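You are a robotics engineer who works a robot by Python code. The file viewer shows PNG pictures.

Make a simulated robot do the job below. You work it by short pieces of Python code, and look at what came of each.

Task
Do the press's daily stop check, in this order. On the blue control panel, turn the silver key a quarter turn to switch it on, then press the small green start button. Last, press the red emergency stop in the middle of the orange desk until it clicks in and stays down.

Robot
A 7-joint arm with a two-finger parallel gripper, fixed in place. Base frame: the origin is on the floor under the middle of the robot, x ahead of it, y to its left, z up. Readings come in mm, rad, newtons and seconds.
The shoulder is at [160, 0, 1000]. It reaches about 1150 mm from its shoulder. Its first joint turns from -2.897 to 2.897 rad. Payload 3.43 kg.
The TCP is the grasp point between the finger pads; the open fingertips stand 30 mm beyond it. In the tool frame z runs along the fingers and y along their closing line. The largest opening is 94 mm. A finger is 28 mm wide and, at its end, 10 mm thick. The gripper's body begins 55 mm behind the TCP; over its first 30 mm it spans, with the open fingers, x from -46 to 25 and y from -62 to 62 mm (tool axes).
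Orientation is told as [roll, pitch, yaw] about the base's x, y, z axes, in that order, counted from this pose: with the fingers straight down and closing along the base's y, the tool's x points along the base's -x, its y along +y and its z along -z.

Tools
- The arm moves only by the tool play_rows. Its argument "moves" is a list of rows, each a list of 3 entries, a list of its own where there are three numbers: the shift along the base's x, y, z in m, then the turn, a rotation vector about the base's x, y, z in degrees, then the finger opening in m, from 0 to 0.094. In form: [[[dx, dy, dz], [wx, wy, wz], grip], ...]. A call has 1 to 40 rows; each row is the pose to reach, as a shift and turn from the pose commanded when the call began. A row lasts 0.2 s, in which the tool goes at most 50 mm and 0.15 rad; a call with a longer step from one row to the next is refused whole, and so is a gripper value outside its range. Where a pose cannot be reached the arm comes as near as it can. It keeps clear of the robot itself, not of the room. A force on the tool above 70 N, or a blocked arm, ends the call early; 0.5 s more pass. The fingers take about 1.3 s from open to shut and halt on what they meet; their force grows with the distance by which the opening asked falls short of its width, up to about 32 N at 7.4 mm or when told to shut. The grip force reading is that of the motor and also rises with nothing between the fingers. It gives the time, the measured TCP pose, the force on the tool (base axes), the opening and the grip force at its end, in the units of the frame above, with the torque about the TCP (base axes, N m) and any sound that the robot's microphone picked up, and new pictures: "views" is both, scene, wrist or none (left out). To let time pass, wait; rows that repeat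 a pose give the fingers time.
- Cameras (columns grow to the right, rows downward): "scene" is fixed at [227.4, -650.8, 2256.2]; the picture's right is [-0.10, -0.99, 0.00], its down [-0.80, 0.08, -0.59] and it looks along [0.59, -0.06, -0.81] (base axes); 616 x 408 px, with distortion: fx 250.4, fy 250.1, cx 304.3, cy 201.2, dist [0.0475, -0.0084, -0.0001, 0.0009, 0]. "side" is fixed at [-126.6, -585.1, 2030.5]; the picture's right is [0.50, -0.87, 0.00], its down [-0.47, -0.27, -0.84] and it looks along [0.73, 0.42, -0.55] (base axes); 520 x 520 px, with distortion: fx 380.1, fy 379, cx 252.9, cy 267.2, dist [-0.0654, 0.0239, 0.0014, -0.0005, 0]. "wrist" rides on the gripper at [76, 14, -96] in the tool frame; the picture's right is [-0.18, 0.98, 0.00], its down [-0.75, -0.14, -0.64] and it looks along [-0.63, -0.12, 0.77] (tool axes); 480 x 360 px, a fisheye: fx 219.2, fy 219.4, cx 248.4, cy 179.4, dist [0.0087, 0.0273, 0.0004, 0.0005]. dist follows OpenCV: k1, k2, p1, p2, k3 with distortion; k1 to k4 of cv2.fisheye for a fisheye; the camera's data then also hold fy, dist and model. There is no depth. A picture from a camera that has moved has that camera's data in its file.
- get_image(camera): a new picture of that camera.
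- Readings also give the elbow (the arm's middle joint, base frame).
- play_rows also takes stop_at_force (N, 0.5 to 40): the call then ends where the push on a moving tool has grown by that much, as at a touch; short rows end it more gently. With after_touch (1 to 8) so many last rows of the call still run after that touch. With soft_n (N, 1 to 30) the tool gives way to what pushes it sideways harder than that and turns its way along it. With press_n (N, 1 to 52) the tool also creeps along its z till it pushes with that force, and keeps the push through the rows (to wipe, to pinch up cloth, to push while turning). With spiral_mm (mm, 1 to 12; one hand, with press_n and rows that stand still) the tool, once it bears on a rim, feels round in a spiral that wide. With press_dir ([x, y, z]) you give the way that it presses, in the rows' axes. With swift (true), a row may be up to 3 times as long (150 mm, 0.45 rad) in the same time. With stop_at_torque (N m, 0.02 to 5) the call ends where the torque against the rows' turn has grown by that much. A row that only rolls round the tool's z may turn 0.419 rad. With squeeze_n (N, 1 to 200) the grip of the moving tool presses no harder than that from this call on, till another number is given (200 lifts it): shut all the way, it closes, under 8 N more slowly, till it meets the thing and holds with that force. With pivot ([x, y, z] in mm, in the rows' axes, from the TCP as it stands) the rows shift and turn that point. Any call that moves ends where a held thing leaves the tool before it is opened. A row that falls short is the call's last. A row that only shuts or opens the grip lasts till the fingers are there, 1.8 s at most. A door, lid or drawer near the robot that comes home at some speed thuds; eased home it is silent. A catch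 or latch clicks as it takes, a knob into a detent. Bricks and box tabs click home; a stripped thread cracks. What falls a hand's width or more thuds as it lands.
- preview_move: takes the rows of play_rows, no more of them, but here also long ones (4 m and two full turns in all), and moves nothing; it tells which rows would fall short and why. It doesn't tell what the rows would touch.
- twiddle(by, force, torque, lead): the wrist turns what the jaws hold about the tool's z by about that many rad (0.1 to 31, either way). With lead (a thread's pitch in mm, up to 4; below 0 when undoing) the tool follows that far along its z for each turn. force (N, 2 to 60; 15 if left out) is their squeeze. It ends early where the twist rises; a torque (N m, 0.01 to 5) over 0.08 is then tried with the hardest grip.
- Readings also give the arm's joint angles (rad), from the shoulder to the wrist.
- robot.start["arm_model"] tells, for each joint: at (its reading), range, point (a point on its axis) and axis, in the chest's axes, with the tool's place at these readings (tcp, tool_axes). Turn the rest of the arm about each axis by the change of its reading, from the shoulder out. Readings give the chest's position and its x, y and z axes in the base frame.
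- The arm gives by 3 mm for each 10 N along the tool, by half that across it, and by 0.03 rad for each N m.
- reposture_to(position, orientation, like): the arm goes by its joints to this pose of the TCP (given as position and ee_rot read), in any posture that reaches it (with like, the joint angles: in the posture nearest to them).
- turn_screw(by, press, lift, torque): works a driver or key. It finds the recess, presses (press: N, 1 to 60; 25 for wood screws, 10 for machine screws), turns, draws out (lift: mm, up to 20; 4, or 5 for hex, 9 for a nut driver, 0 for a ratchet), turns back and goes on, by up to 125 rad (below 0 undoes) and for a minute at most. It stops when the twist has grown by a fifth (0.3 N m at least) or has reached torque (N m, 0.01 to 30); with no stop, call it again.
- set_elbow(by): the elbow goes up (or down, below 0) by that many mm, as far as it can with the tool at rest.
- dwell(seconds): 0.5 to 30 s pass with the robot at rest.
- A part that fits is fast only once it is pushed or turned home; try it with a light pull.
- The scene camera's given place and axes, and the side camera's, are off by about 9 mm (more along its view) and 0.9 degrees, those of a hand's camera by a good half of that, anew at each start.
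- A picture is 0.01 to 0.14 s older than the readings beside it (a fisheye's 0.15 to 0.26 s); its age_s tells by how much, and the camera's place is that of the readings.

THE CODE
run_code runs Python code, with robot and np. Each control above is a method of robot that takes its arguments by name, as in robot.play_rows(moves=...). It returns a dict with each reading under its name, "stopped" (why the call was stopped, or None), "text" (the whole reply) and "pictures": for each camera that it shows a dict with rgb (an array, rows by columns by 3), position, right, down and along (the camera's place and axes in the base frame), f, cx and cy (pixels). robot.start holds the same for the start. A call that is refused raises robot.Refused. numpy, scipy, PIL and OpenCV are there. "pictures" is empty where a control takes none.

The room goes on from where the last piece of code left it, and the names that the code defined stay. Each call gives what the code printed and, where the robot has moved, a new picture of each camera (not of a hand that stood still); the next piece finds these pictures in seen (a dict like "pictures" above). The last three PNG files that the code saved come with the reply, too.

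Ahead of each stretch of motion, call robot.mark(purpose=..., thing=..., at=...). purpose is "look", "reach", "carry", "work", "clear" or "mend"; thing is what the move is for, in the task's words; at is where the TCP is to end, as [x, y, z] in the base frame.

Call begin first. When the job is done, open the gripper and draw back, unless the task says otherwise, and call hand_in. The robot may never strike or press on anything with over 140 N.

Request:
begin()

```text
The code runs in /workdir/runs/start0.
time_s: 0.0
position: [781.3, 116.1, 1285.8]
ee_rot: [0.0, 0.002, 0.0]
contact_force: [0.1, -0.7, -0.1]
ft_torque: [-0.04, 0.0, -0.03]
grip_width: 94.4
gripper_force: 0.0
joint angles: [-0.168, 0.3, 0.023, 1.304, -0.007, 1.539, 0.19]
elbow: [345.5, 32.2, 1462.1]
chest position: [161.8, 0.2, 998.4]
chest axes: [[1.0, 0.0, -0.0006], [0.0, 1.0, 0.0], [0.0006, 0.0, 1.0]]
at 0 s; pictures: scene, wrist, side
```

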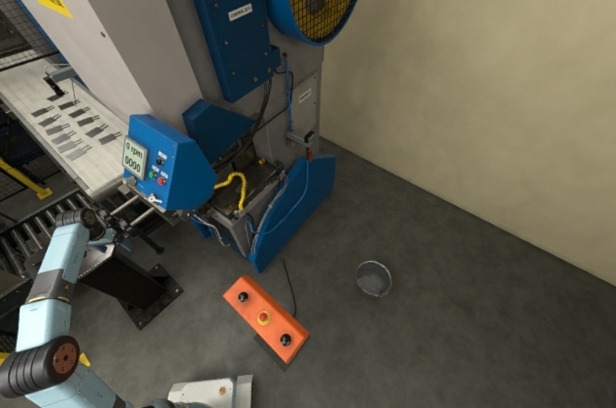

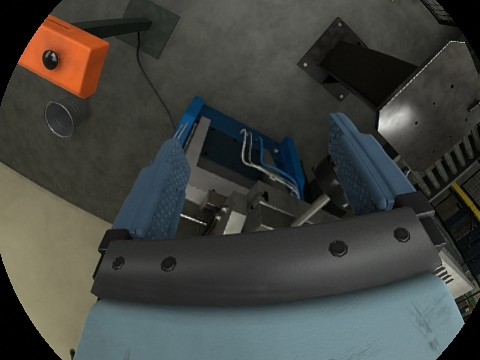

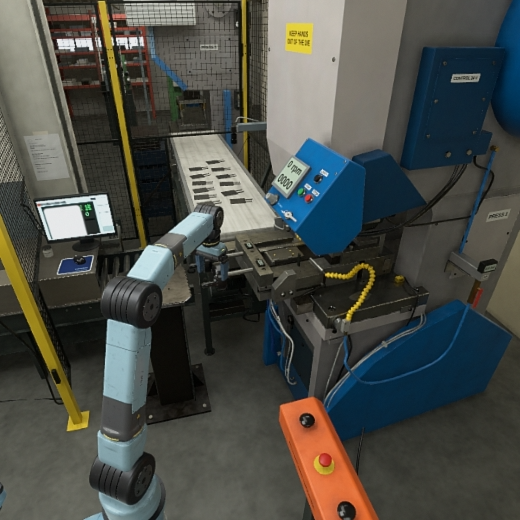

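```python
from PIL import Image
import cv2
S=robot.start
print({k:v for k,v in S.items() if k not in('pictures',)})
for c,p in S['pictures'].items():
    print(c,{k:v for k,v in p.items() if k!='rgb'})
def crop(rgb,box,scale,name):
    im=Image.fromarray(rgb).crop(box)
    im=im.resize((im.width*scale,im.height*scale),Image.BICUBIC); im.save(name)
crop(S['pictures']['scene']['rgb'],(110,120,200,220),10,'a.png')
crop(S['pictures']['side']['rgb'],(255,140,355,240),10,'b.png')
```

```text
{'stopped': None, 'text': 'time_s: 0.0\nposition: [781.3, 116.1, 1285.8]\nee_rot: [0.0, 0.002, 0.0]\ncontact_force: [0.1, -0.7, -0.1]\nft_torque: [-0.04, 0.0, -0.03]\ngrip_width: 94.4\ngripper_force: 0.0\njoint angles: [-0.168, 0.3, 0.023, 1.304, -0.007, 1.539, 0.19]\nelbow: [345.5, 32.2, 1462.1]\nchest position: [161.8, 0.2, 998.4]\nchest axes: [[1.0, 0.0, -0.0006], [0.0, 1.0, 0.0], [0.0006, 0.0, 1.0]]', 'time_s': 0.0, 'position': [781.3, 116.1, 1285.8], 'ee_rot': [0.0, 0.002, 0.0], 'contact_force': [0.1, -0.7, -0.1], 'ft_torque': [-0.04, 0.0, -0.03], 'grip_width': 94.4, 'gripper_force': 0.0, 'joint angles': [-0.168, 0.3, 0.023, 1.304, -0.007, 1.539, 0.19], 'elbow': [345.5, 32.2, 1462.1], 'chest position': [161.8, 0.2, 998.4], 'chest axes': [[1.0, 0.0, -0.0006], [0.0, 1.0, 0.0], [0.0006, 0.0, 1.0]], 'arm_model': {'at': [-0.16842, 0.2995, 0.02199, 1.30324, -0.00646, 1.53903, 0.18954], 'range': [[-2.86234, 2.86234], [-1.46608, 2.05949], [-2.56563, 2.56563], [0.03491, 2.56563], [-2.86234, 2.86234], [-2.00713, 2.00713], [-3.00197, 3.00197]], 'point': [[-0.5, 0.0, -158.4], [-0.6, 0.0, 1.6], [42.8, 7.4, 144.4], [184.2, 32.4, 465.1], [324.3, 59.0, 503.5], [619.2, 115.6, 494.2], [619.3, 115.6, 424.2]], 'axis': [[0.0006, 0.0, -1.0], [-0.1676, 0.9859, -0.0001], [0.2902, 0.0494, 0.9557], [-0.1883,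 0.9821, 0.0064], [0.9816, 0.1884, -0.0311], [-0.1885, 0.9821, -0.0001], [0.0007, 0.0, -1.0]], 'slides': [False, False, False, False, False, False, False], 'tcp': [619.3, 115.6, 289.2], 'tool_axes': [[-1.0, -0.0001, -0.0007], [-0.0001, 1.0, 0.0], [0.0007, 0.0, -1.0]]}}
scene {'position': array([ 227.4, -650.8, 2256.2]), 'right': array([-0.1035, -0.9946,  0.    ]), 'down': array([-0.8043,  0.0837, -0.5883]), 'along': array([ 0.5851, -0.0609, -0.8086]), 'f': 250.4, 'cx': 304.3, 'cy': 201.2, 'fy': 250.1, 'dist': array([ 0.0475, -0.0084, -0.0001,  0.0009,  0.    ]), 'model': 'radial', 'age_s': 0.044}
wrist {'position': array([ 704.9,  131.4, 1381.7]), 'right': array([0.1849, 0.9828, 0.0012]), 'down': array([ 0.754 , -0.1426,  0.6413]), 'along': array([ 0.6304, -0.1177, -0.7673]), 'f': 219.2, 'cx': 248.4, 'cy': 179.4, 'fy': 219.4, 'dist': array([0.0087, 0.0273, 0.0004, 0.0005]), 'model': 'fisheye', 'age_s': 0.239}
side {'position': array([-126.6, -585.1, 2030.5]), 'right': array([ 0.5005, -0.8657,  0.    ]), 'down': array([-0.4725, -0.2731, -0.838 ]), 'along': array([ 0.7255,  0.4194, -0.5457]), 'f': 380.1, 'cx': 252.9, 'cy': 267.2, 'fy': 379.0, 'dist': array([-0.0654,  0.0239,  0.0014, -0.0005,  0.    ]), 'model': 'radial', 'age_s': 0.05}
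at 0 s; pictures: a.png, b.png
```

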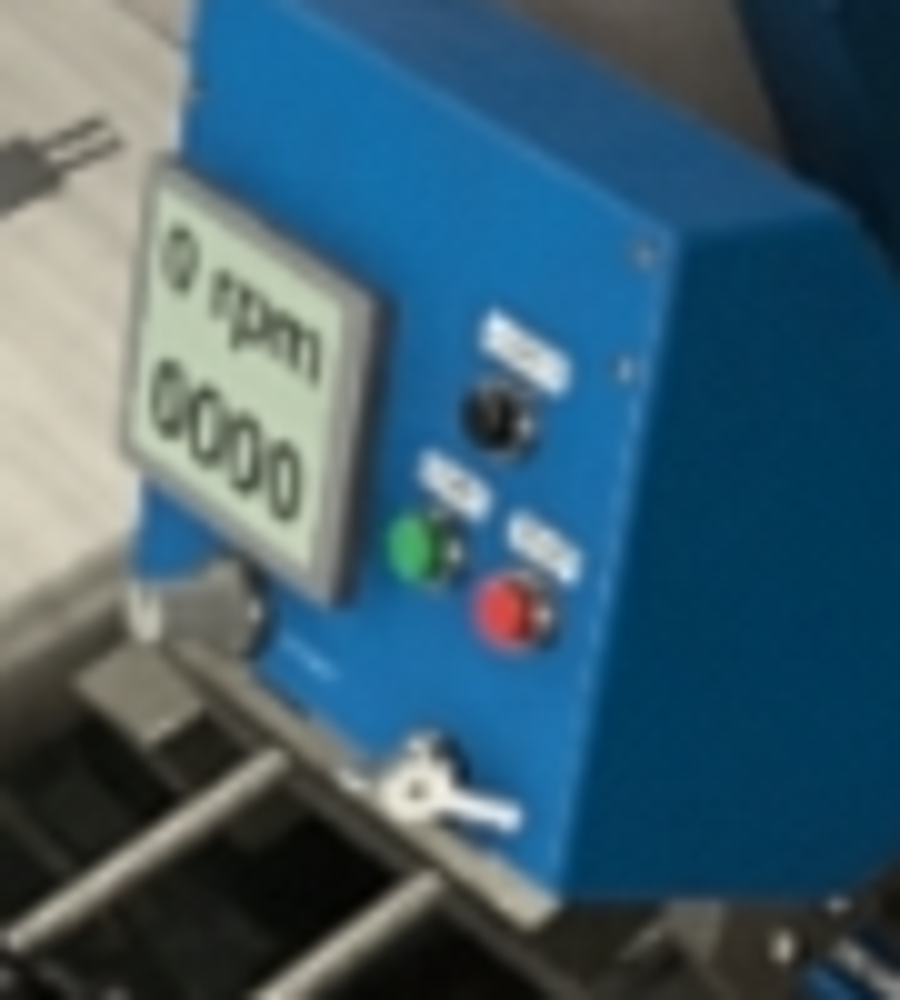

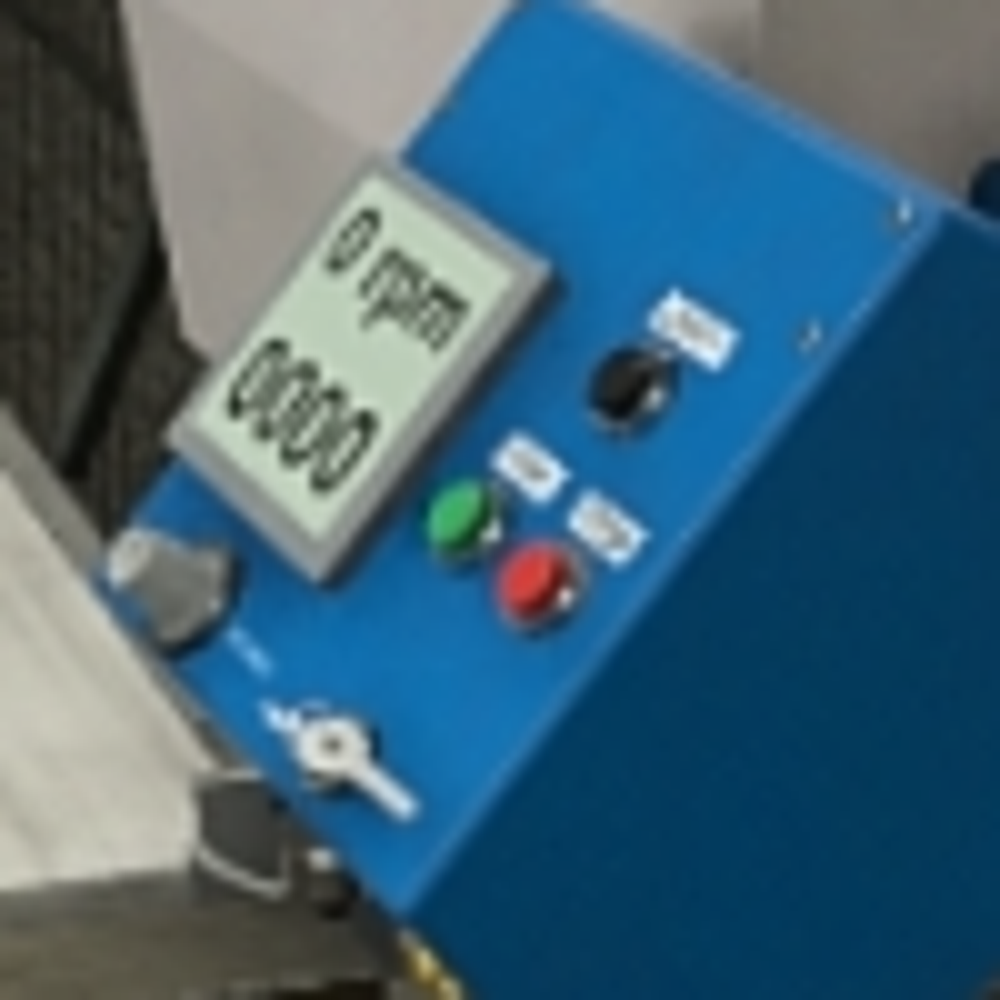

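```python
def ray(p,uv):
    K=np.array([[p['f'],0,p['cx']],[0,p['fy'],p['cy']],[0,0,1.]])
    pt=np.array(uv,float).reshape(1,1,2)
    if p['model']=='fisheye': n=cv2.fisheye.undistortPoints(pt,K,np.array(p['dist']))[0,0]
    else: n=cv2.undistortPoints(pt,K,np.array(p['dist']))[0,0]
    d=n[0]*np.array(p['right'])+n[1]*np.array(p['down'])+np.array(p['along'])
    return np.array(p['position'],float),d/np.linalg.norm(d)
def proj(p,X):
    X=np.atleast_2d(np.array(X,float))-np.array(p['position'])
    c=np.stack([X@p['right'],X@p['down'],X@p['along']],1)
    K=np.array([[p['f'],0,p['cx']],[0,p['fy'],p['cy']],[0,0,1.]])
    if p['model']=='fisheye': u=cv2.fisheye.projectPoints(c.reshape(-1,1,3),np.zeros(3),np.zeros(3),K,np.array(p['dist']))[0]
    else: u=cv2.projectPoints(c,np.zeros(3),np.zeros(3),K,np.array(p['dist']))[0]
    return u.reshape(-1,2)
def tri(rs):
    A=np.zeros((3,3));b=np.zeros(3)
    for o,d in rs:
        M=np.eye(3)-np.outer(d,d);A+=M;b+=M@o
    X=np.linalg.solve(A,b)
    return X,[np.linalg.norm(np.cross(X-o,d)) for o,d in rs]
sc=S['pictures']['scene'];sd=S['pictures']['side']
def A(x,y):return (110+x/10-.5,120+y/10-.5)
def B(x,y):return (255+x/10-.5,140+y/10-.5)
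pts={'green':(A(412,547),B(458,516)),'red':(A(503,611),B(531,582)),'black':(A(488,412),B(620,388)),'hole':(A(417,790),B(335,745)),'levtip':(A(518,818),B(412,808)),'lefttip':(A(143,612),B(130,555)),
'TR':(A(675,238),B(945,207)),'BR':(A(555,897),B(405,920)),'dTL':(A(165,180),B(377,175)),'dTR':(A(352,315),B(520,272)),'dBR':(A(305,572),B(318,543)),'dBL':(A(135,440),B(195,432)),'screw':(A(645,252),B(903,212))}
P={}
for k,(a,b) in pts.items():
    X,e=tri([ray(sc,a),ray(sd,b)]);P[k]=X;print(k,X.round(1),np.round(e,1))
def avg(cam,n=8):
    ps=[robot.get_image(camera=cam)['pictures'][cam] for i in range(n)]
    p=dict(ps[-1]);p['rgb']=np.mean([q['rgb'].astype(float) for q in ps],0).round().astype(np.uint8);return p
sc0=avg('scene');sd0=avg('side')
crop(sc0['rgb'],(210,265,320,375),8,'a.png')
crop(sd0['rgb'],(265,390,395,520),7,'b.png')
crop(sd0['rgb'],(170,120,390,340),5,'c.png')
```

```text
green [ 871.6 -177.6 1602.5] [6.4 6.4]
red [ 840.  -214.3 1600.9] [5.9 5.9]
black [ 891.7 -217.2 1643.7] [6.1 6.1]
hole [ 803.1 -172.4 1553.7] [6.5 6.5]
levtip [ 795.5 -201.9 1543.4] [7.2 7.2]
lefttip [ 894.1  -56.9 1556.1] [7.8 7.8]
TR [ 891.4 -306.  1712.6] [5.7 5.7]
BR [ 780.1 -207.2 1516.1] [5.8 5.8]
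dTL [1010.4  -84.6 1654.4] [8. 8.]
dTR [ 926.3 -171.1 1660. ] [8. 8.]
dBR [ 888.  -125.1 1577. ] [6.9 6.9]
dBL [ 966.7  -41.9 1571.8] [7.3 7.3]
screw [ 889.  -295.6 1709.9] [6.2 6.2]
at 0 s; pictures: a.png, b.png, c.png
```

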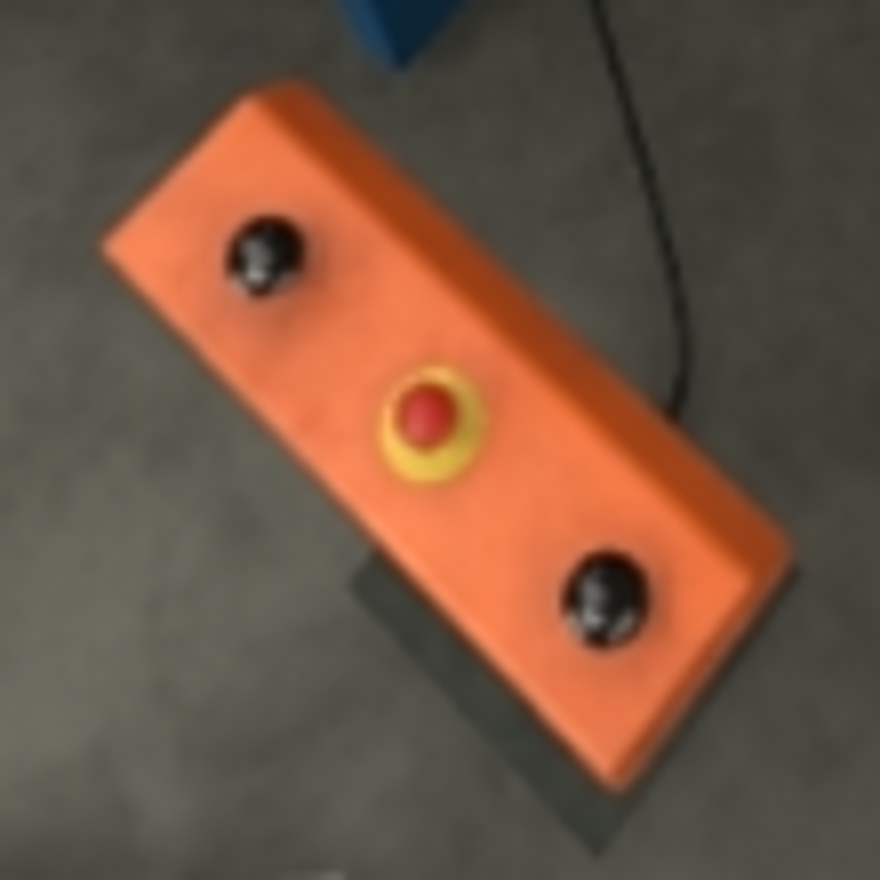

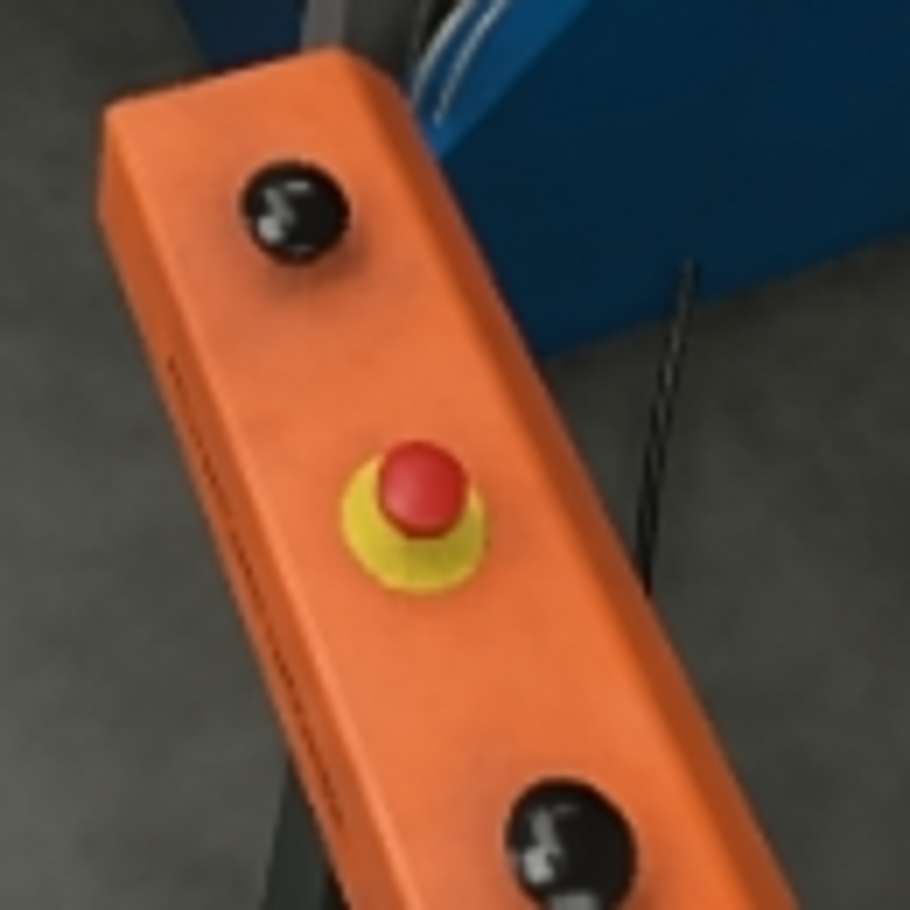

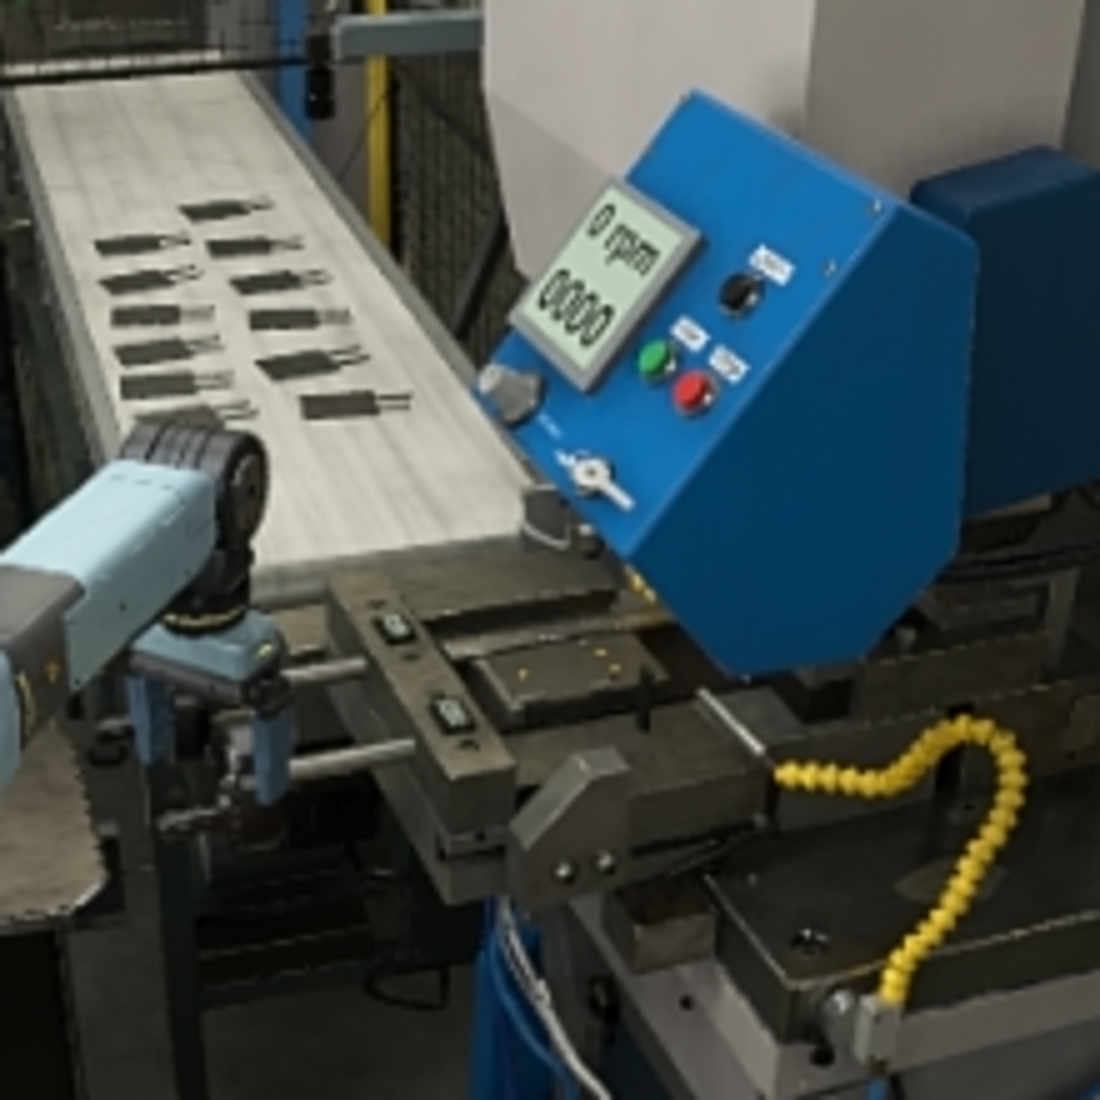

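```python
from scipy.spatial.transform import Rotation as Rot, Slerp
def A2(x,y):return (210+x/8-.5,265+y/8-.5)
def B2(x,y):return (265+x/7-.5,390+y/7-.5)
dp={'estop':(A2(427,415),B2(423,488)),'yel':(A2(432,425),B2(414,520)),'k1':(A2(265,256),B2(295,213)),'k2':(A2(606,598),B2(570,845)),'c1':(A2(102,246),B2(108,108)),'c2':(A2(252,93),B2(338,46))}
for k,(a,b) in dp.items():
    X,e=tri([ray(sc,a),ray(sd,b)]);P[k]=X;print(k,X.round(1),np.round(e,1))
def unit(v):v=np.array(v,float);return v/np.linalg.norm(v)
u=unit((P['dTR']-P['dTL']+P['dBR']-P['dBL'])*[1,1,0]);v=unit(P['TR']-P['BR']);n=unit(np.cross(u,v));v=np.cross(n,u)
print(u,v,n)
R0=np.diag([-1.,1,-1])
def Rof(r):return Rot.from_euler('xyz',r['ee_rot']).as_matrix()@R0
def eul(R):return Rot.from_matrix(R@R0.T).as_euler('xyz')
def frame(z,x):
    z=unit(z);x=unit(x-z*(x@z));return np.stack([x,np.cross(z,x),z],1)
last=S
def rows_to(p,R,g,g0=None,via=None,step=40,astep=0.12,nmin=2,frm=None):
    frm=frm or last
    p0=np.array(frm['position']);Ra=Rof(frm)
    w=Rot.from_matrix(R@Ra.T).as_rotvec();p=np.array(p,float)
    c=(p0+p)/2 if via is None else np.array(via,float)
    if g0 is None:g0=g
    for N in range(nmin,41):
        t=np.arange(0,N+1)/N;s=0.5*t+0.5*(3*t**2-2*t**3)
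        pos=((1-s)**2)[:,None]*p0+(2*s*(1-s))[:,None]*c+(s**2)[:,None]*p
        if np.linalg.norm(np.diff(pos,axis=0),axis=1).max()<=step and np.diff(s).max()*np.linalg.norm(w)<=astep:break
    return [[((pos[i]-p0)/1000).tolist(),np.degrees(w*s[i]).tolist(),float(g0+(g-g0)*s[i])] for i in range(1,N+1)]
Rk=frame(-n,-v)
pre=P['hole']+n*130
rows=rows_to(pre,Rk,0.05,via=[715,40,1480])
print(pre,len(rows));print(robot.preview_move(moves=rows)['text'])
```

```text
estop [ 514.4 -470.5  946.6] [9.6 9.6]
yel [ 514.1 -469.9  920.9] [9.9 9.9]
k1 [ 622.1 -366.1  930.9] [9.6 9.6]
k2 [ 408.1 -572.2  944.5] [9.4 9.4]
c1 [ 646.6 -256.5  908.6] [9.7 9.7]
c2 [ 736.6 -345.   910.6] [12.8 12.8]
[-0.69249781 -0.72141997  0.        ] [ 0.43533977 -0.41788674  0.797402  ] [-0.57526173  0.55219914  0.60344846]
[ 728.3114661  -100.63359645 1632.15805936] 13
every row is in reach
at 0 s; pictures: scene, wrist, side
```

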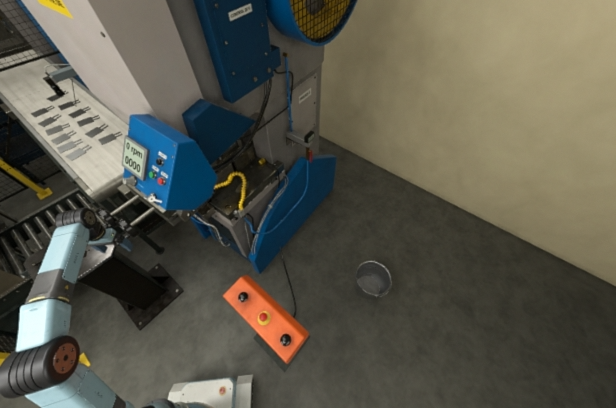

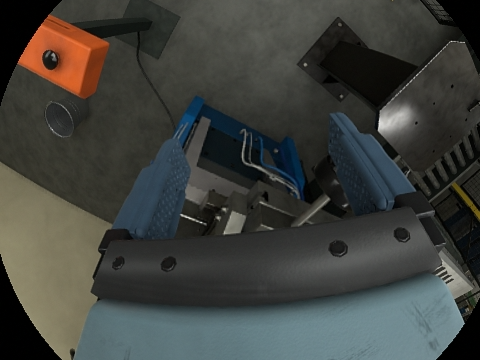

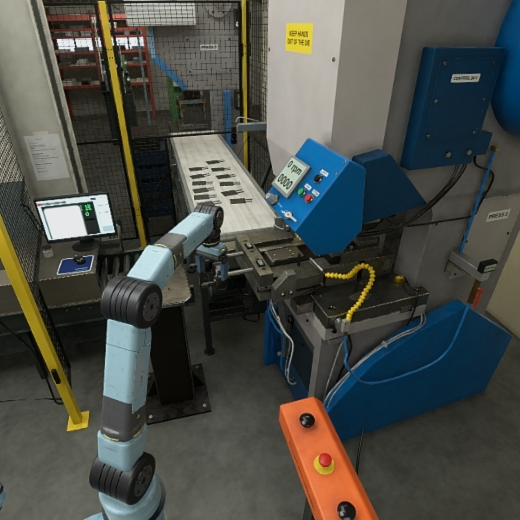

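```python
robot.mark(purpose="reach",thing="silver key",at=pre.tolist())
rows=rows_to(pre,Rk,0.06,g0=0.094,via=[715,40,1480])
last=robot.play_rows(moves=rows);print(last['text'])
w1=avg('wrist');r1=last
crop(w1['rgb'],(0,0,480,360),3,'a.png')
```

```text
time_s: 3.9
position: [726.5, -101.7, 1633.5]
ee_rot: [0.006, -0.926, -0.768]
contact_force: [-0.1, 0.1, -0.3]
ft_torque: [-0.06, 0.02, -0.01]
grip_width: 59.1
gripper_force: 0.0
joint angles: [-0.14, 0.099, -0.138, 0.925, -0.585, 1.393, 0.653]
elbow: [251.9, 5.0, 1493.7]
joints allow a turn about the tool's z of: [2.269, -3.665]
chest position: [161.7, 0.2, 998.4]
chest axes: [[1.0, 0.0, -0.0005], [0.0, 1.0, 0.0], [0.0005, 0.0, 1.0]]
at 4 s; pictures: scene, wrist, side, a.png
```

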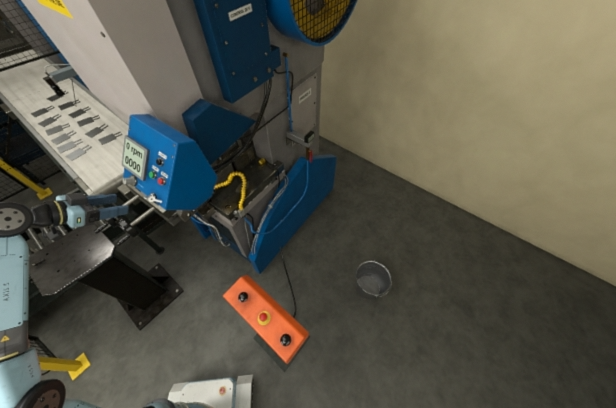

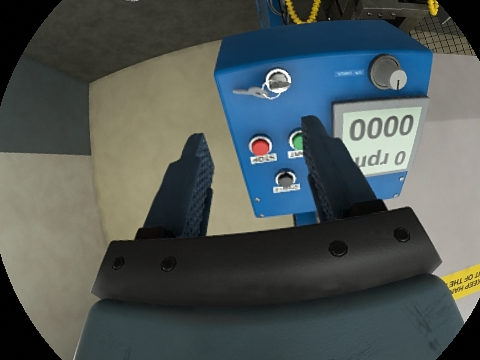

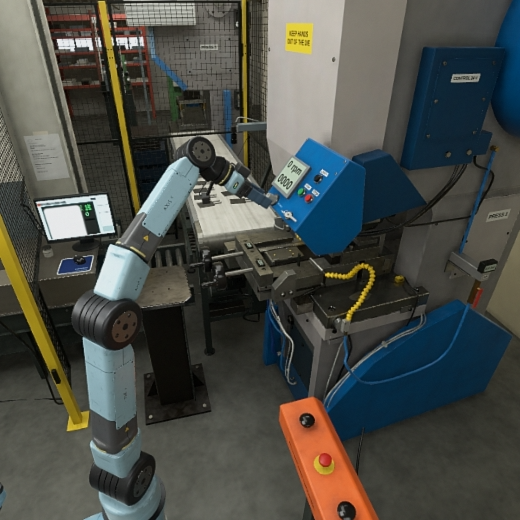

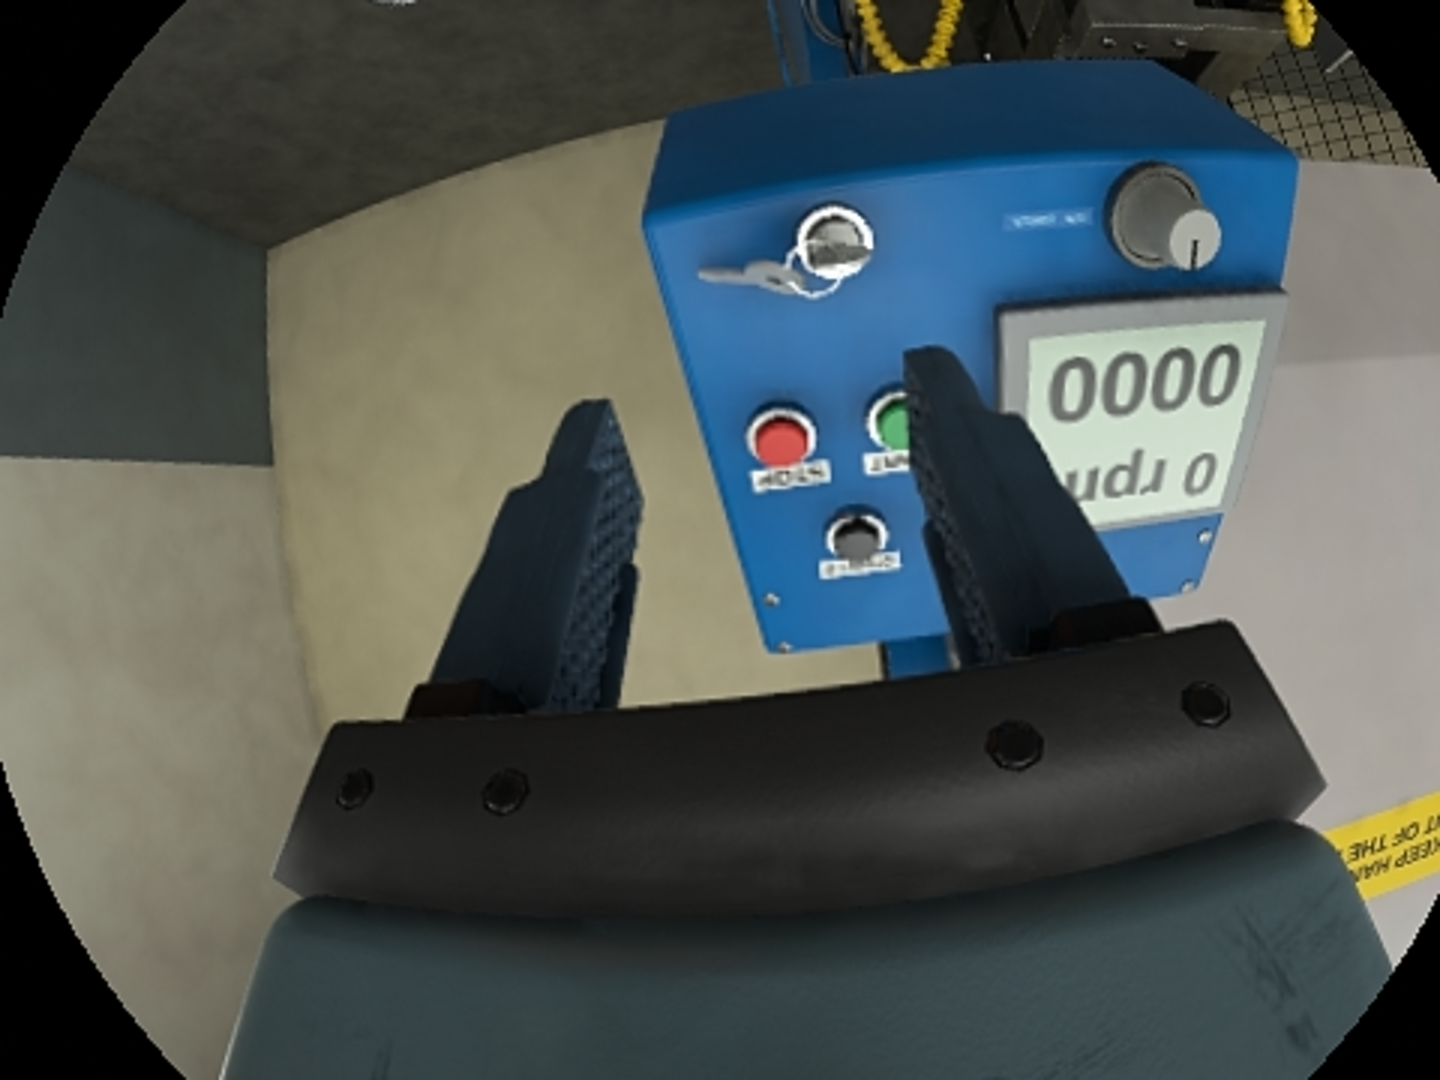

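```python
w1=avg('wrist',20);sc1=avg('scene',20);sd1=avg('side',20)
def cropL(rgb,box,scale,name):
    im=Image.fromarray(rgb).crop(box)
    im=im.resize((im.width*scale,im.height*scale),Image.LANCZOS); im.save(name)
cropL(w1['rgb'],(225,55,305,115),15,'a.png')
cropL(sc1['rgb'],(135,182,175,212),25,'b.png')
cropL(sd1['rgb'],(268,200,308,230),25,'c.png')
```

```text
at 4 s; pictures: a.png, b.png, c.png
```

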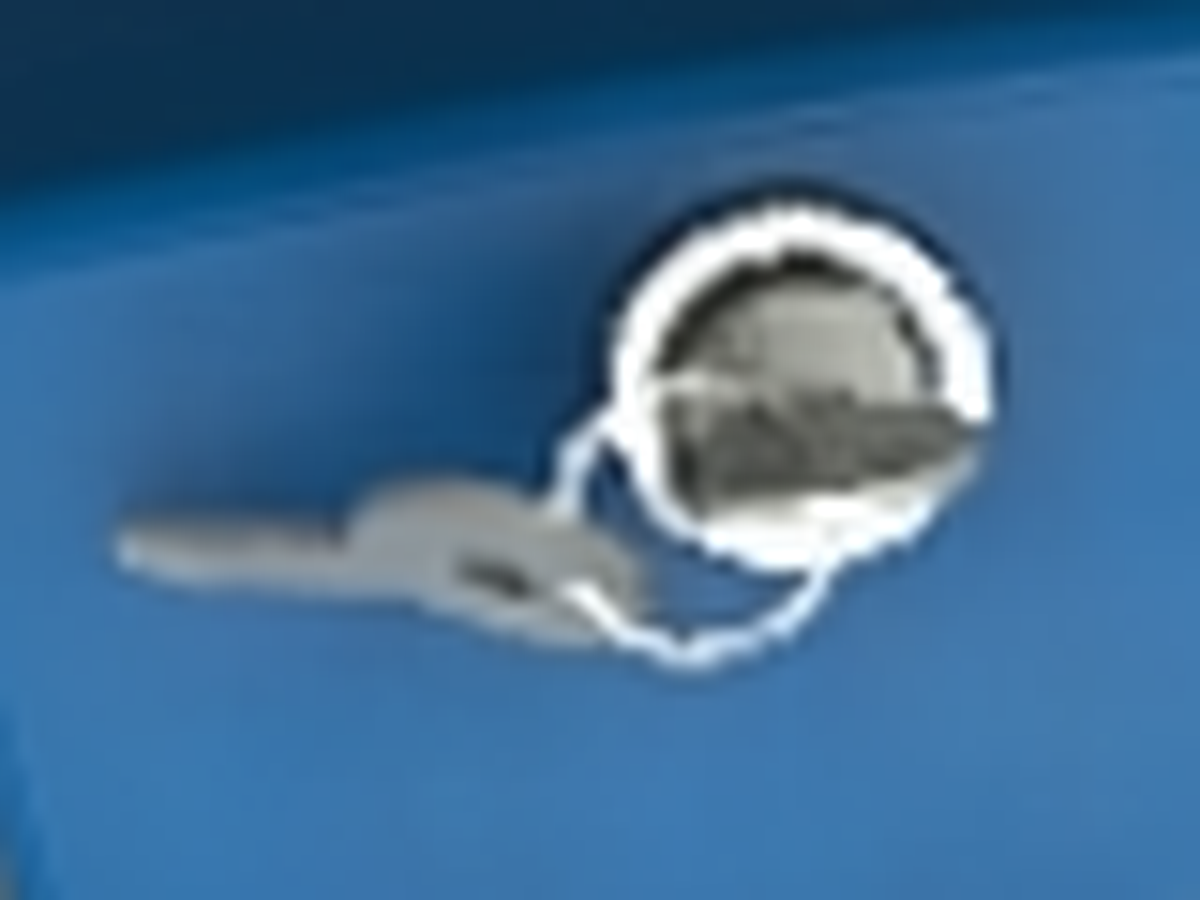

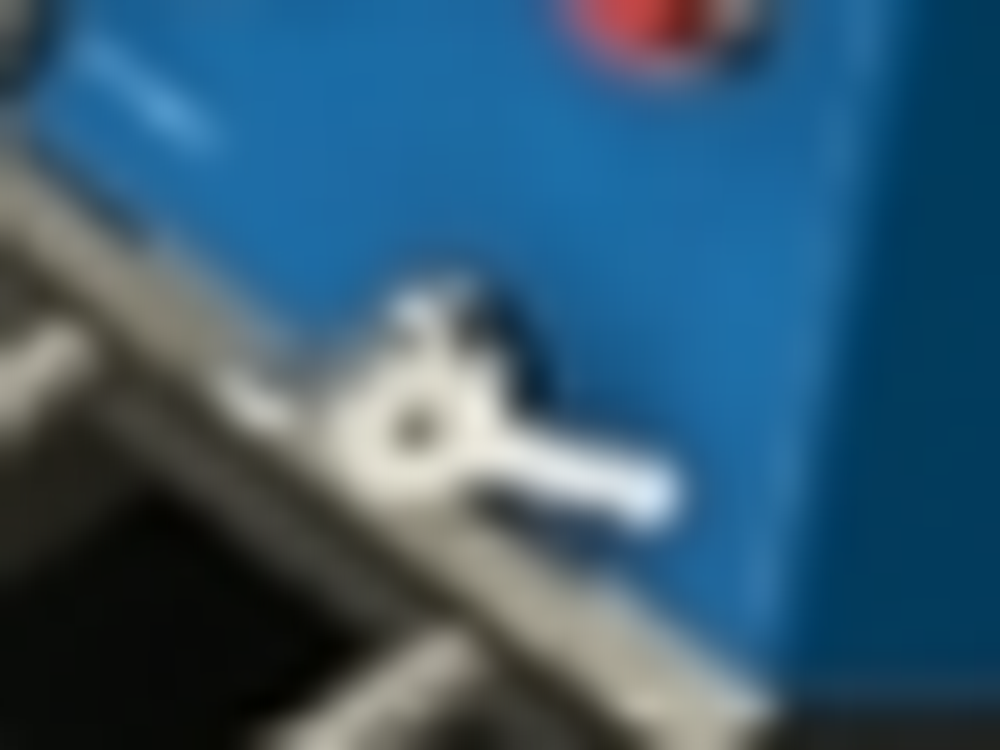

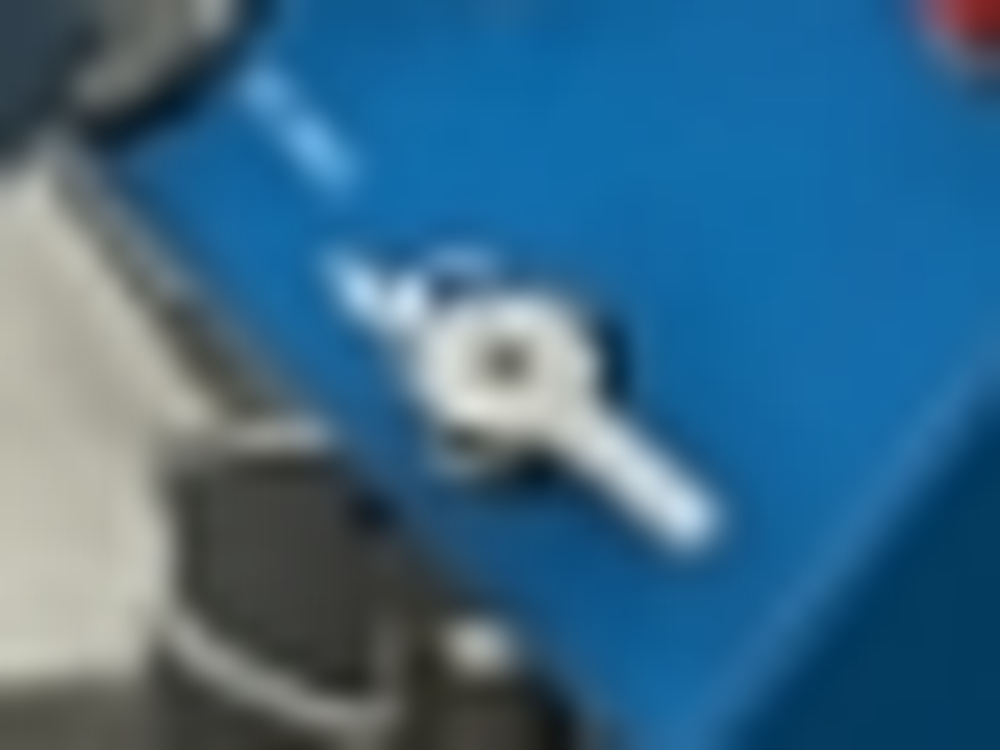

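```python
cropL(w1['rgb'],(205,40,445,230),6,'a.png')
cropL(sc1['rgb'],(110,105,220,220),10,'b.png')
cropL(sd1['rgb'],(255,130,370,260),10,'c.png')
print({k:v for k,v in w1.items() if k!='rgb'})
for k in P: print(k,proj(w1,P[k]).round(1),((proj(w1,P[k])+.5-[205,40])*6).round())
```

```text
{'position': array([ 647.4,   -6.4, 1629.5]), 'right': array([0.7577, 0.635 , 0.1505]), 'down': array([-0.1438, -0.0624,  0.9876]), 'along': array([ 0.6366, -0.77  ,  0.044 ]), 'f': 219.2, 'cx': 248.4, 'cy': 179.4, 'fy': 219.4, 'dist': array([0.0087, 0.0273, 0.0004, 0.0005]), 'model': 'fisheye', 'age_s': 0.247}
green [[293.1 141.6]] [[532. 613.]]
red [[255.8 146.1]] [[308. 640.]]
black [[284.9 174. ]] [[482. 807.]]
hole [[249.5  98. ]] [[270. 351.]]
levtip [[226.9  97.8]] [[134. 350.]]
lefttip [[382.3  81.8]] [[1067.  254.]]
TR [[252.4 216.1]] [[ 287. 1059.]]
BR [[210.4  77.2]] [[ 36. 226.]]
dTL [[395.3 164.8]] [[1145.  752.]]
dTR [[325.1 179.6]] [[723. 841.]]
dBR [[331.3 113.2]] [[761. 442.]]
dBL [[408.7 102.8]] [[1225.  380.]]
screw [[255.  215.3]] [[ 303. 1055.]]
estop [[ 58.2 -59.9]] [[-878. -596.]]
yel [[ 60.1 -65.3]] [[-866. -629.]]
k1 [[105.5 -89.9]] [[-594. -776.]]
k2 [[ 22.5 -33.8]] [[-1092.  -440.]]
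c1 [[ 128.8 -131.6]] [[ -454. -1027.]]
c2 [[151.3 -87.4]] [[-319. -761.]]
at 4 s; pictures: a.png, b.png, c.png
```

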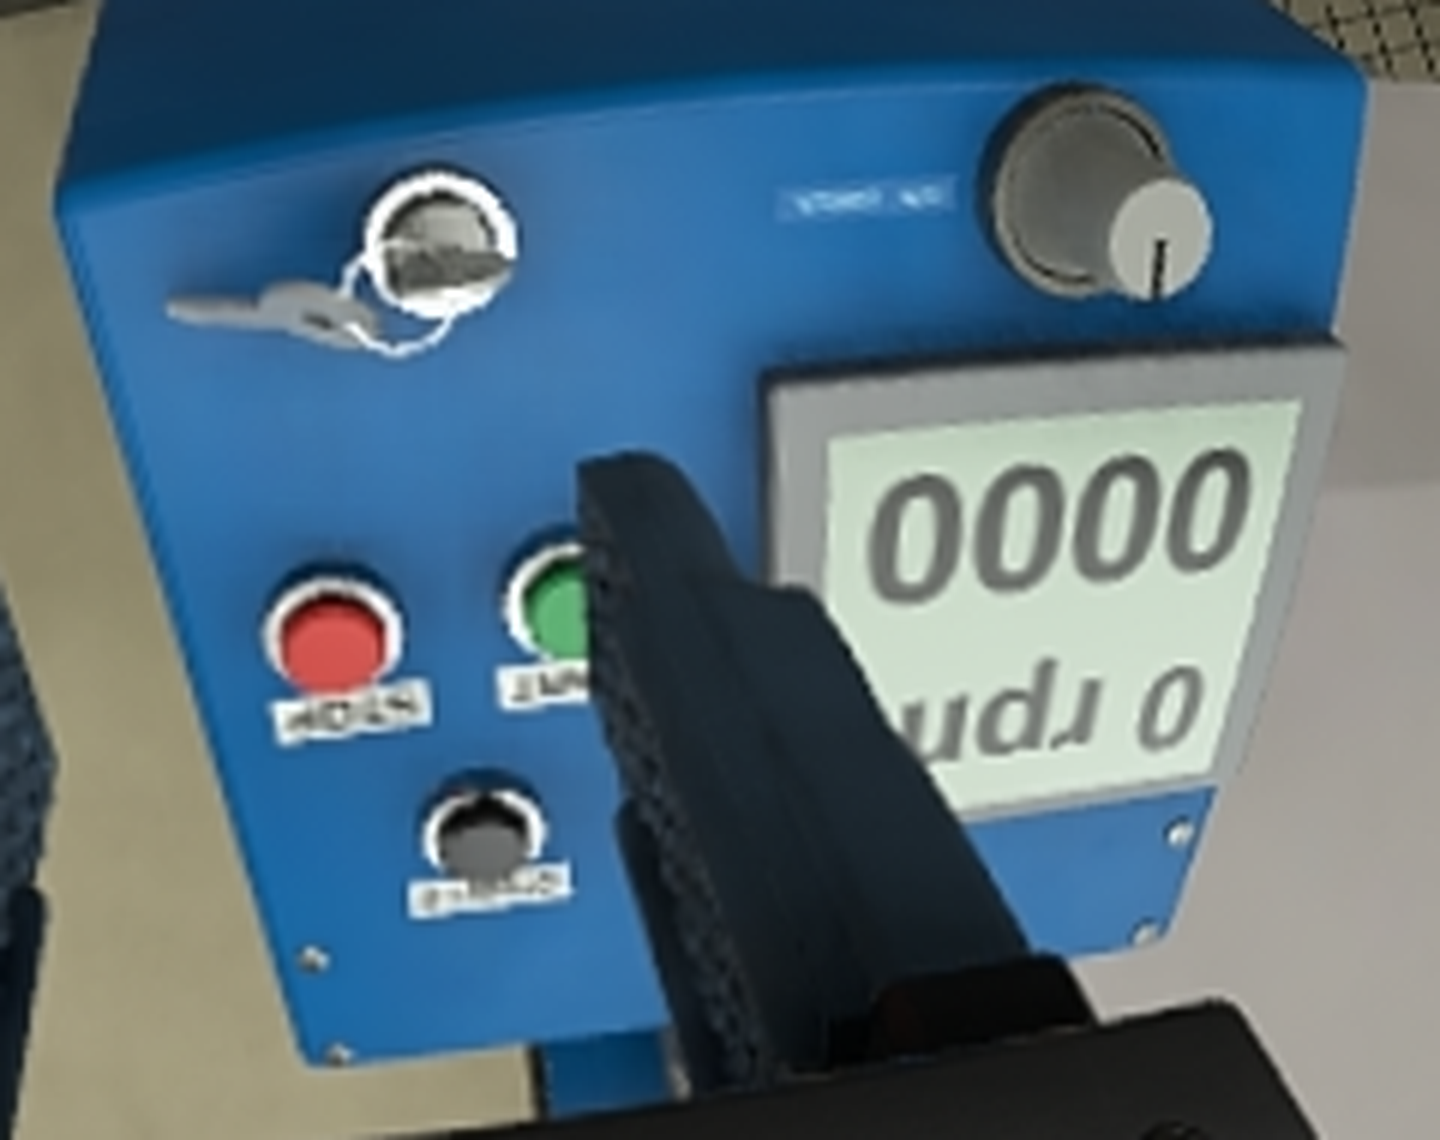

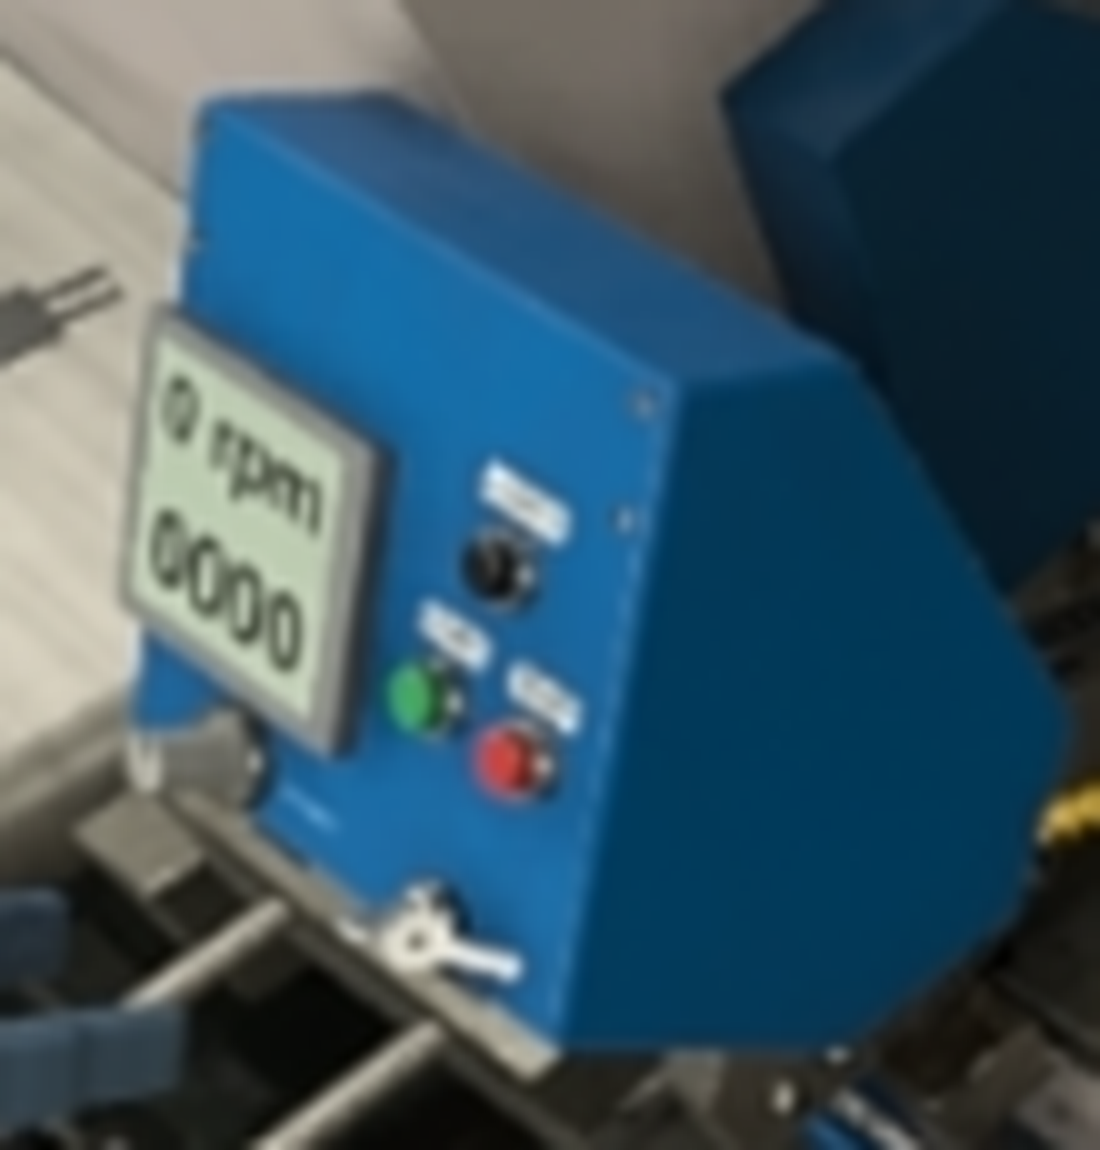

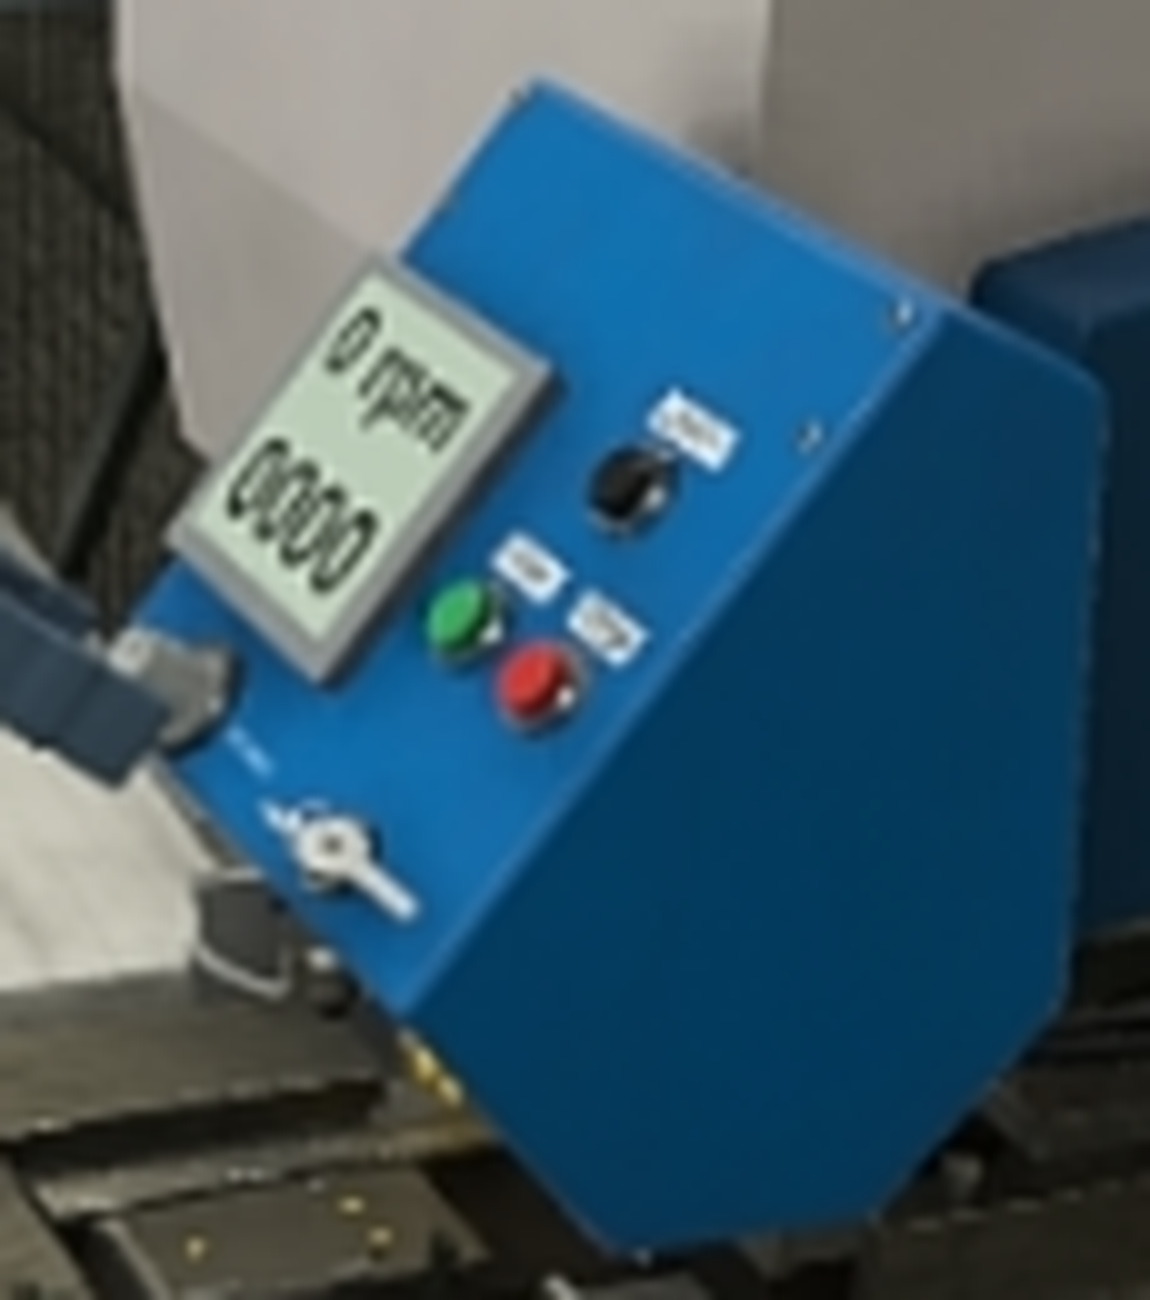

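```python
w0=S['pictures']['wrist']
def multi(items,name):
    ims=[]
    for rgb,box,s in items:
        im=Image.fromarray(rgb).crop(box);ims.append(im.resize((im.width*s,im.height*s),Image.LANCZOS))
    W=max(i.width for i in ims);H=sum(i.height for i in ims);o=Image.new('RGB',(W,H));y=0
    for i in ims:o.paste(i,(0,y));y+=i.height
    o.save(name)
def gam(rgb,g=0.6):return (255*(rgb/255.)**g).astype(np.uint8)
multi([(gam(w0['rgb']),(150,100,370,180),6),(gam(w1['rgb']),(150,100,370,180),6)],'a.png')
multi([(gam(sc1['rgb']),(70,185,140,230),12),(gam(sd1['rgb']),(220,170,290,215),12)],'b.png')
cropL(gam(w1['rgb']),(80,190,450,320),4,'c.png')
def tool2w(r,x):return np.array(r['position'])+Rof(r)@np.array(x,float)
for sx in(14,-14):
  for sy in(1,-1):
    X=tool2w(r1,[sx,sy*29.5,30]);X0=tool2w(S,[sx,sy*47.2,30])
    print(sx,sy,'w0',((proj(w0,X0)+.5-[150,100])*6).round(),'w1',((proj(w1,X)+.5-[150,100])*6+[0,480]).round(),'sc',((proj(sc1,X)+.5-[70,185])*12).round(),'sd',((proj(sd1,X)+.5-[220,170])*12+[0,540]).round())
```

```text
14 1 w0 [[996. 119.]] w1 [[843. 624.]] sc [[479. 213.]] sd [[464. 891.]]
14 -1 w0 [[154. 262.]] w1 [[308. 714.]] sc [[603. 328.]] sd [[540. 989.]]
-14 1 w0 [[999. 334.]] w1 [[861. 837.]] sc [[489. 121.]] sd [[533. 795.]]
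-14 -1 w0 [[236. 450.]] w1 [[377. 910.]] sc [[615. 235.]] sd [[613. 890.]]
at 4 s; pictures: a.png, b.png, c.png
```

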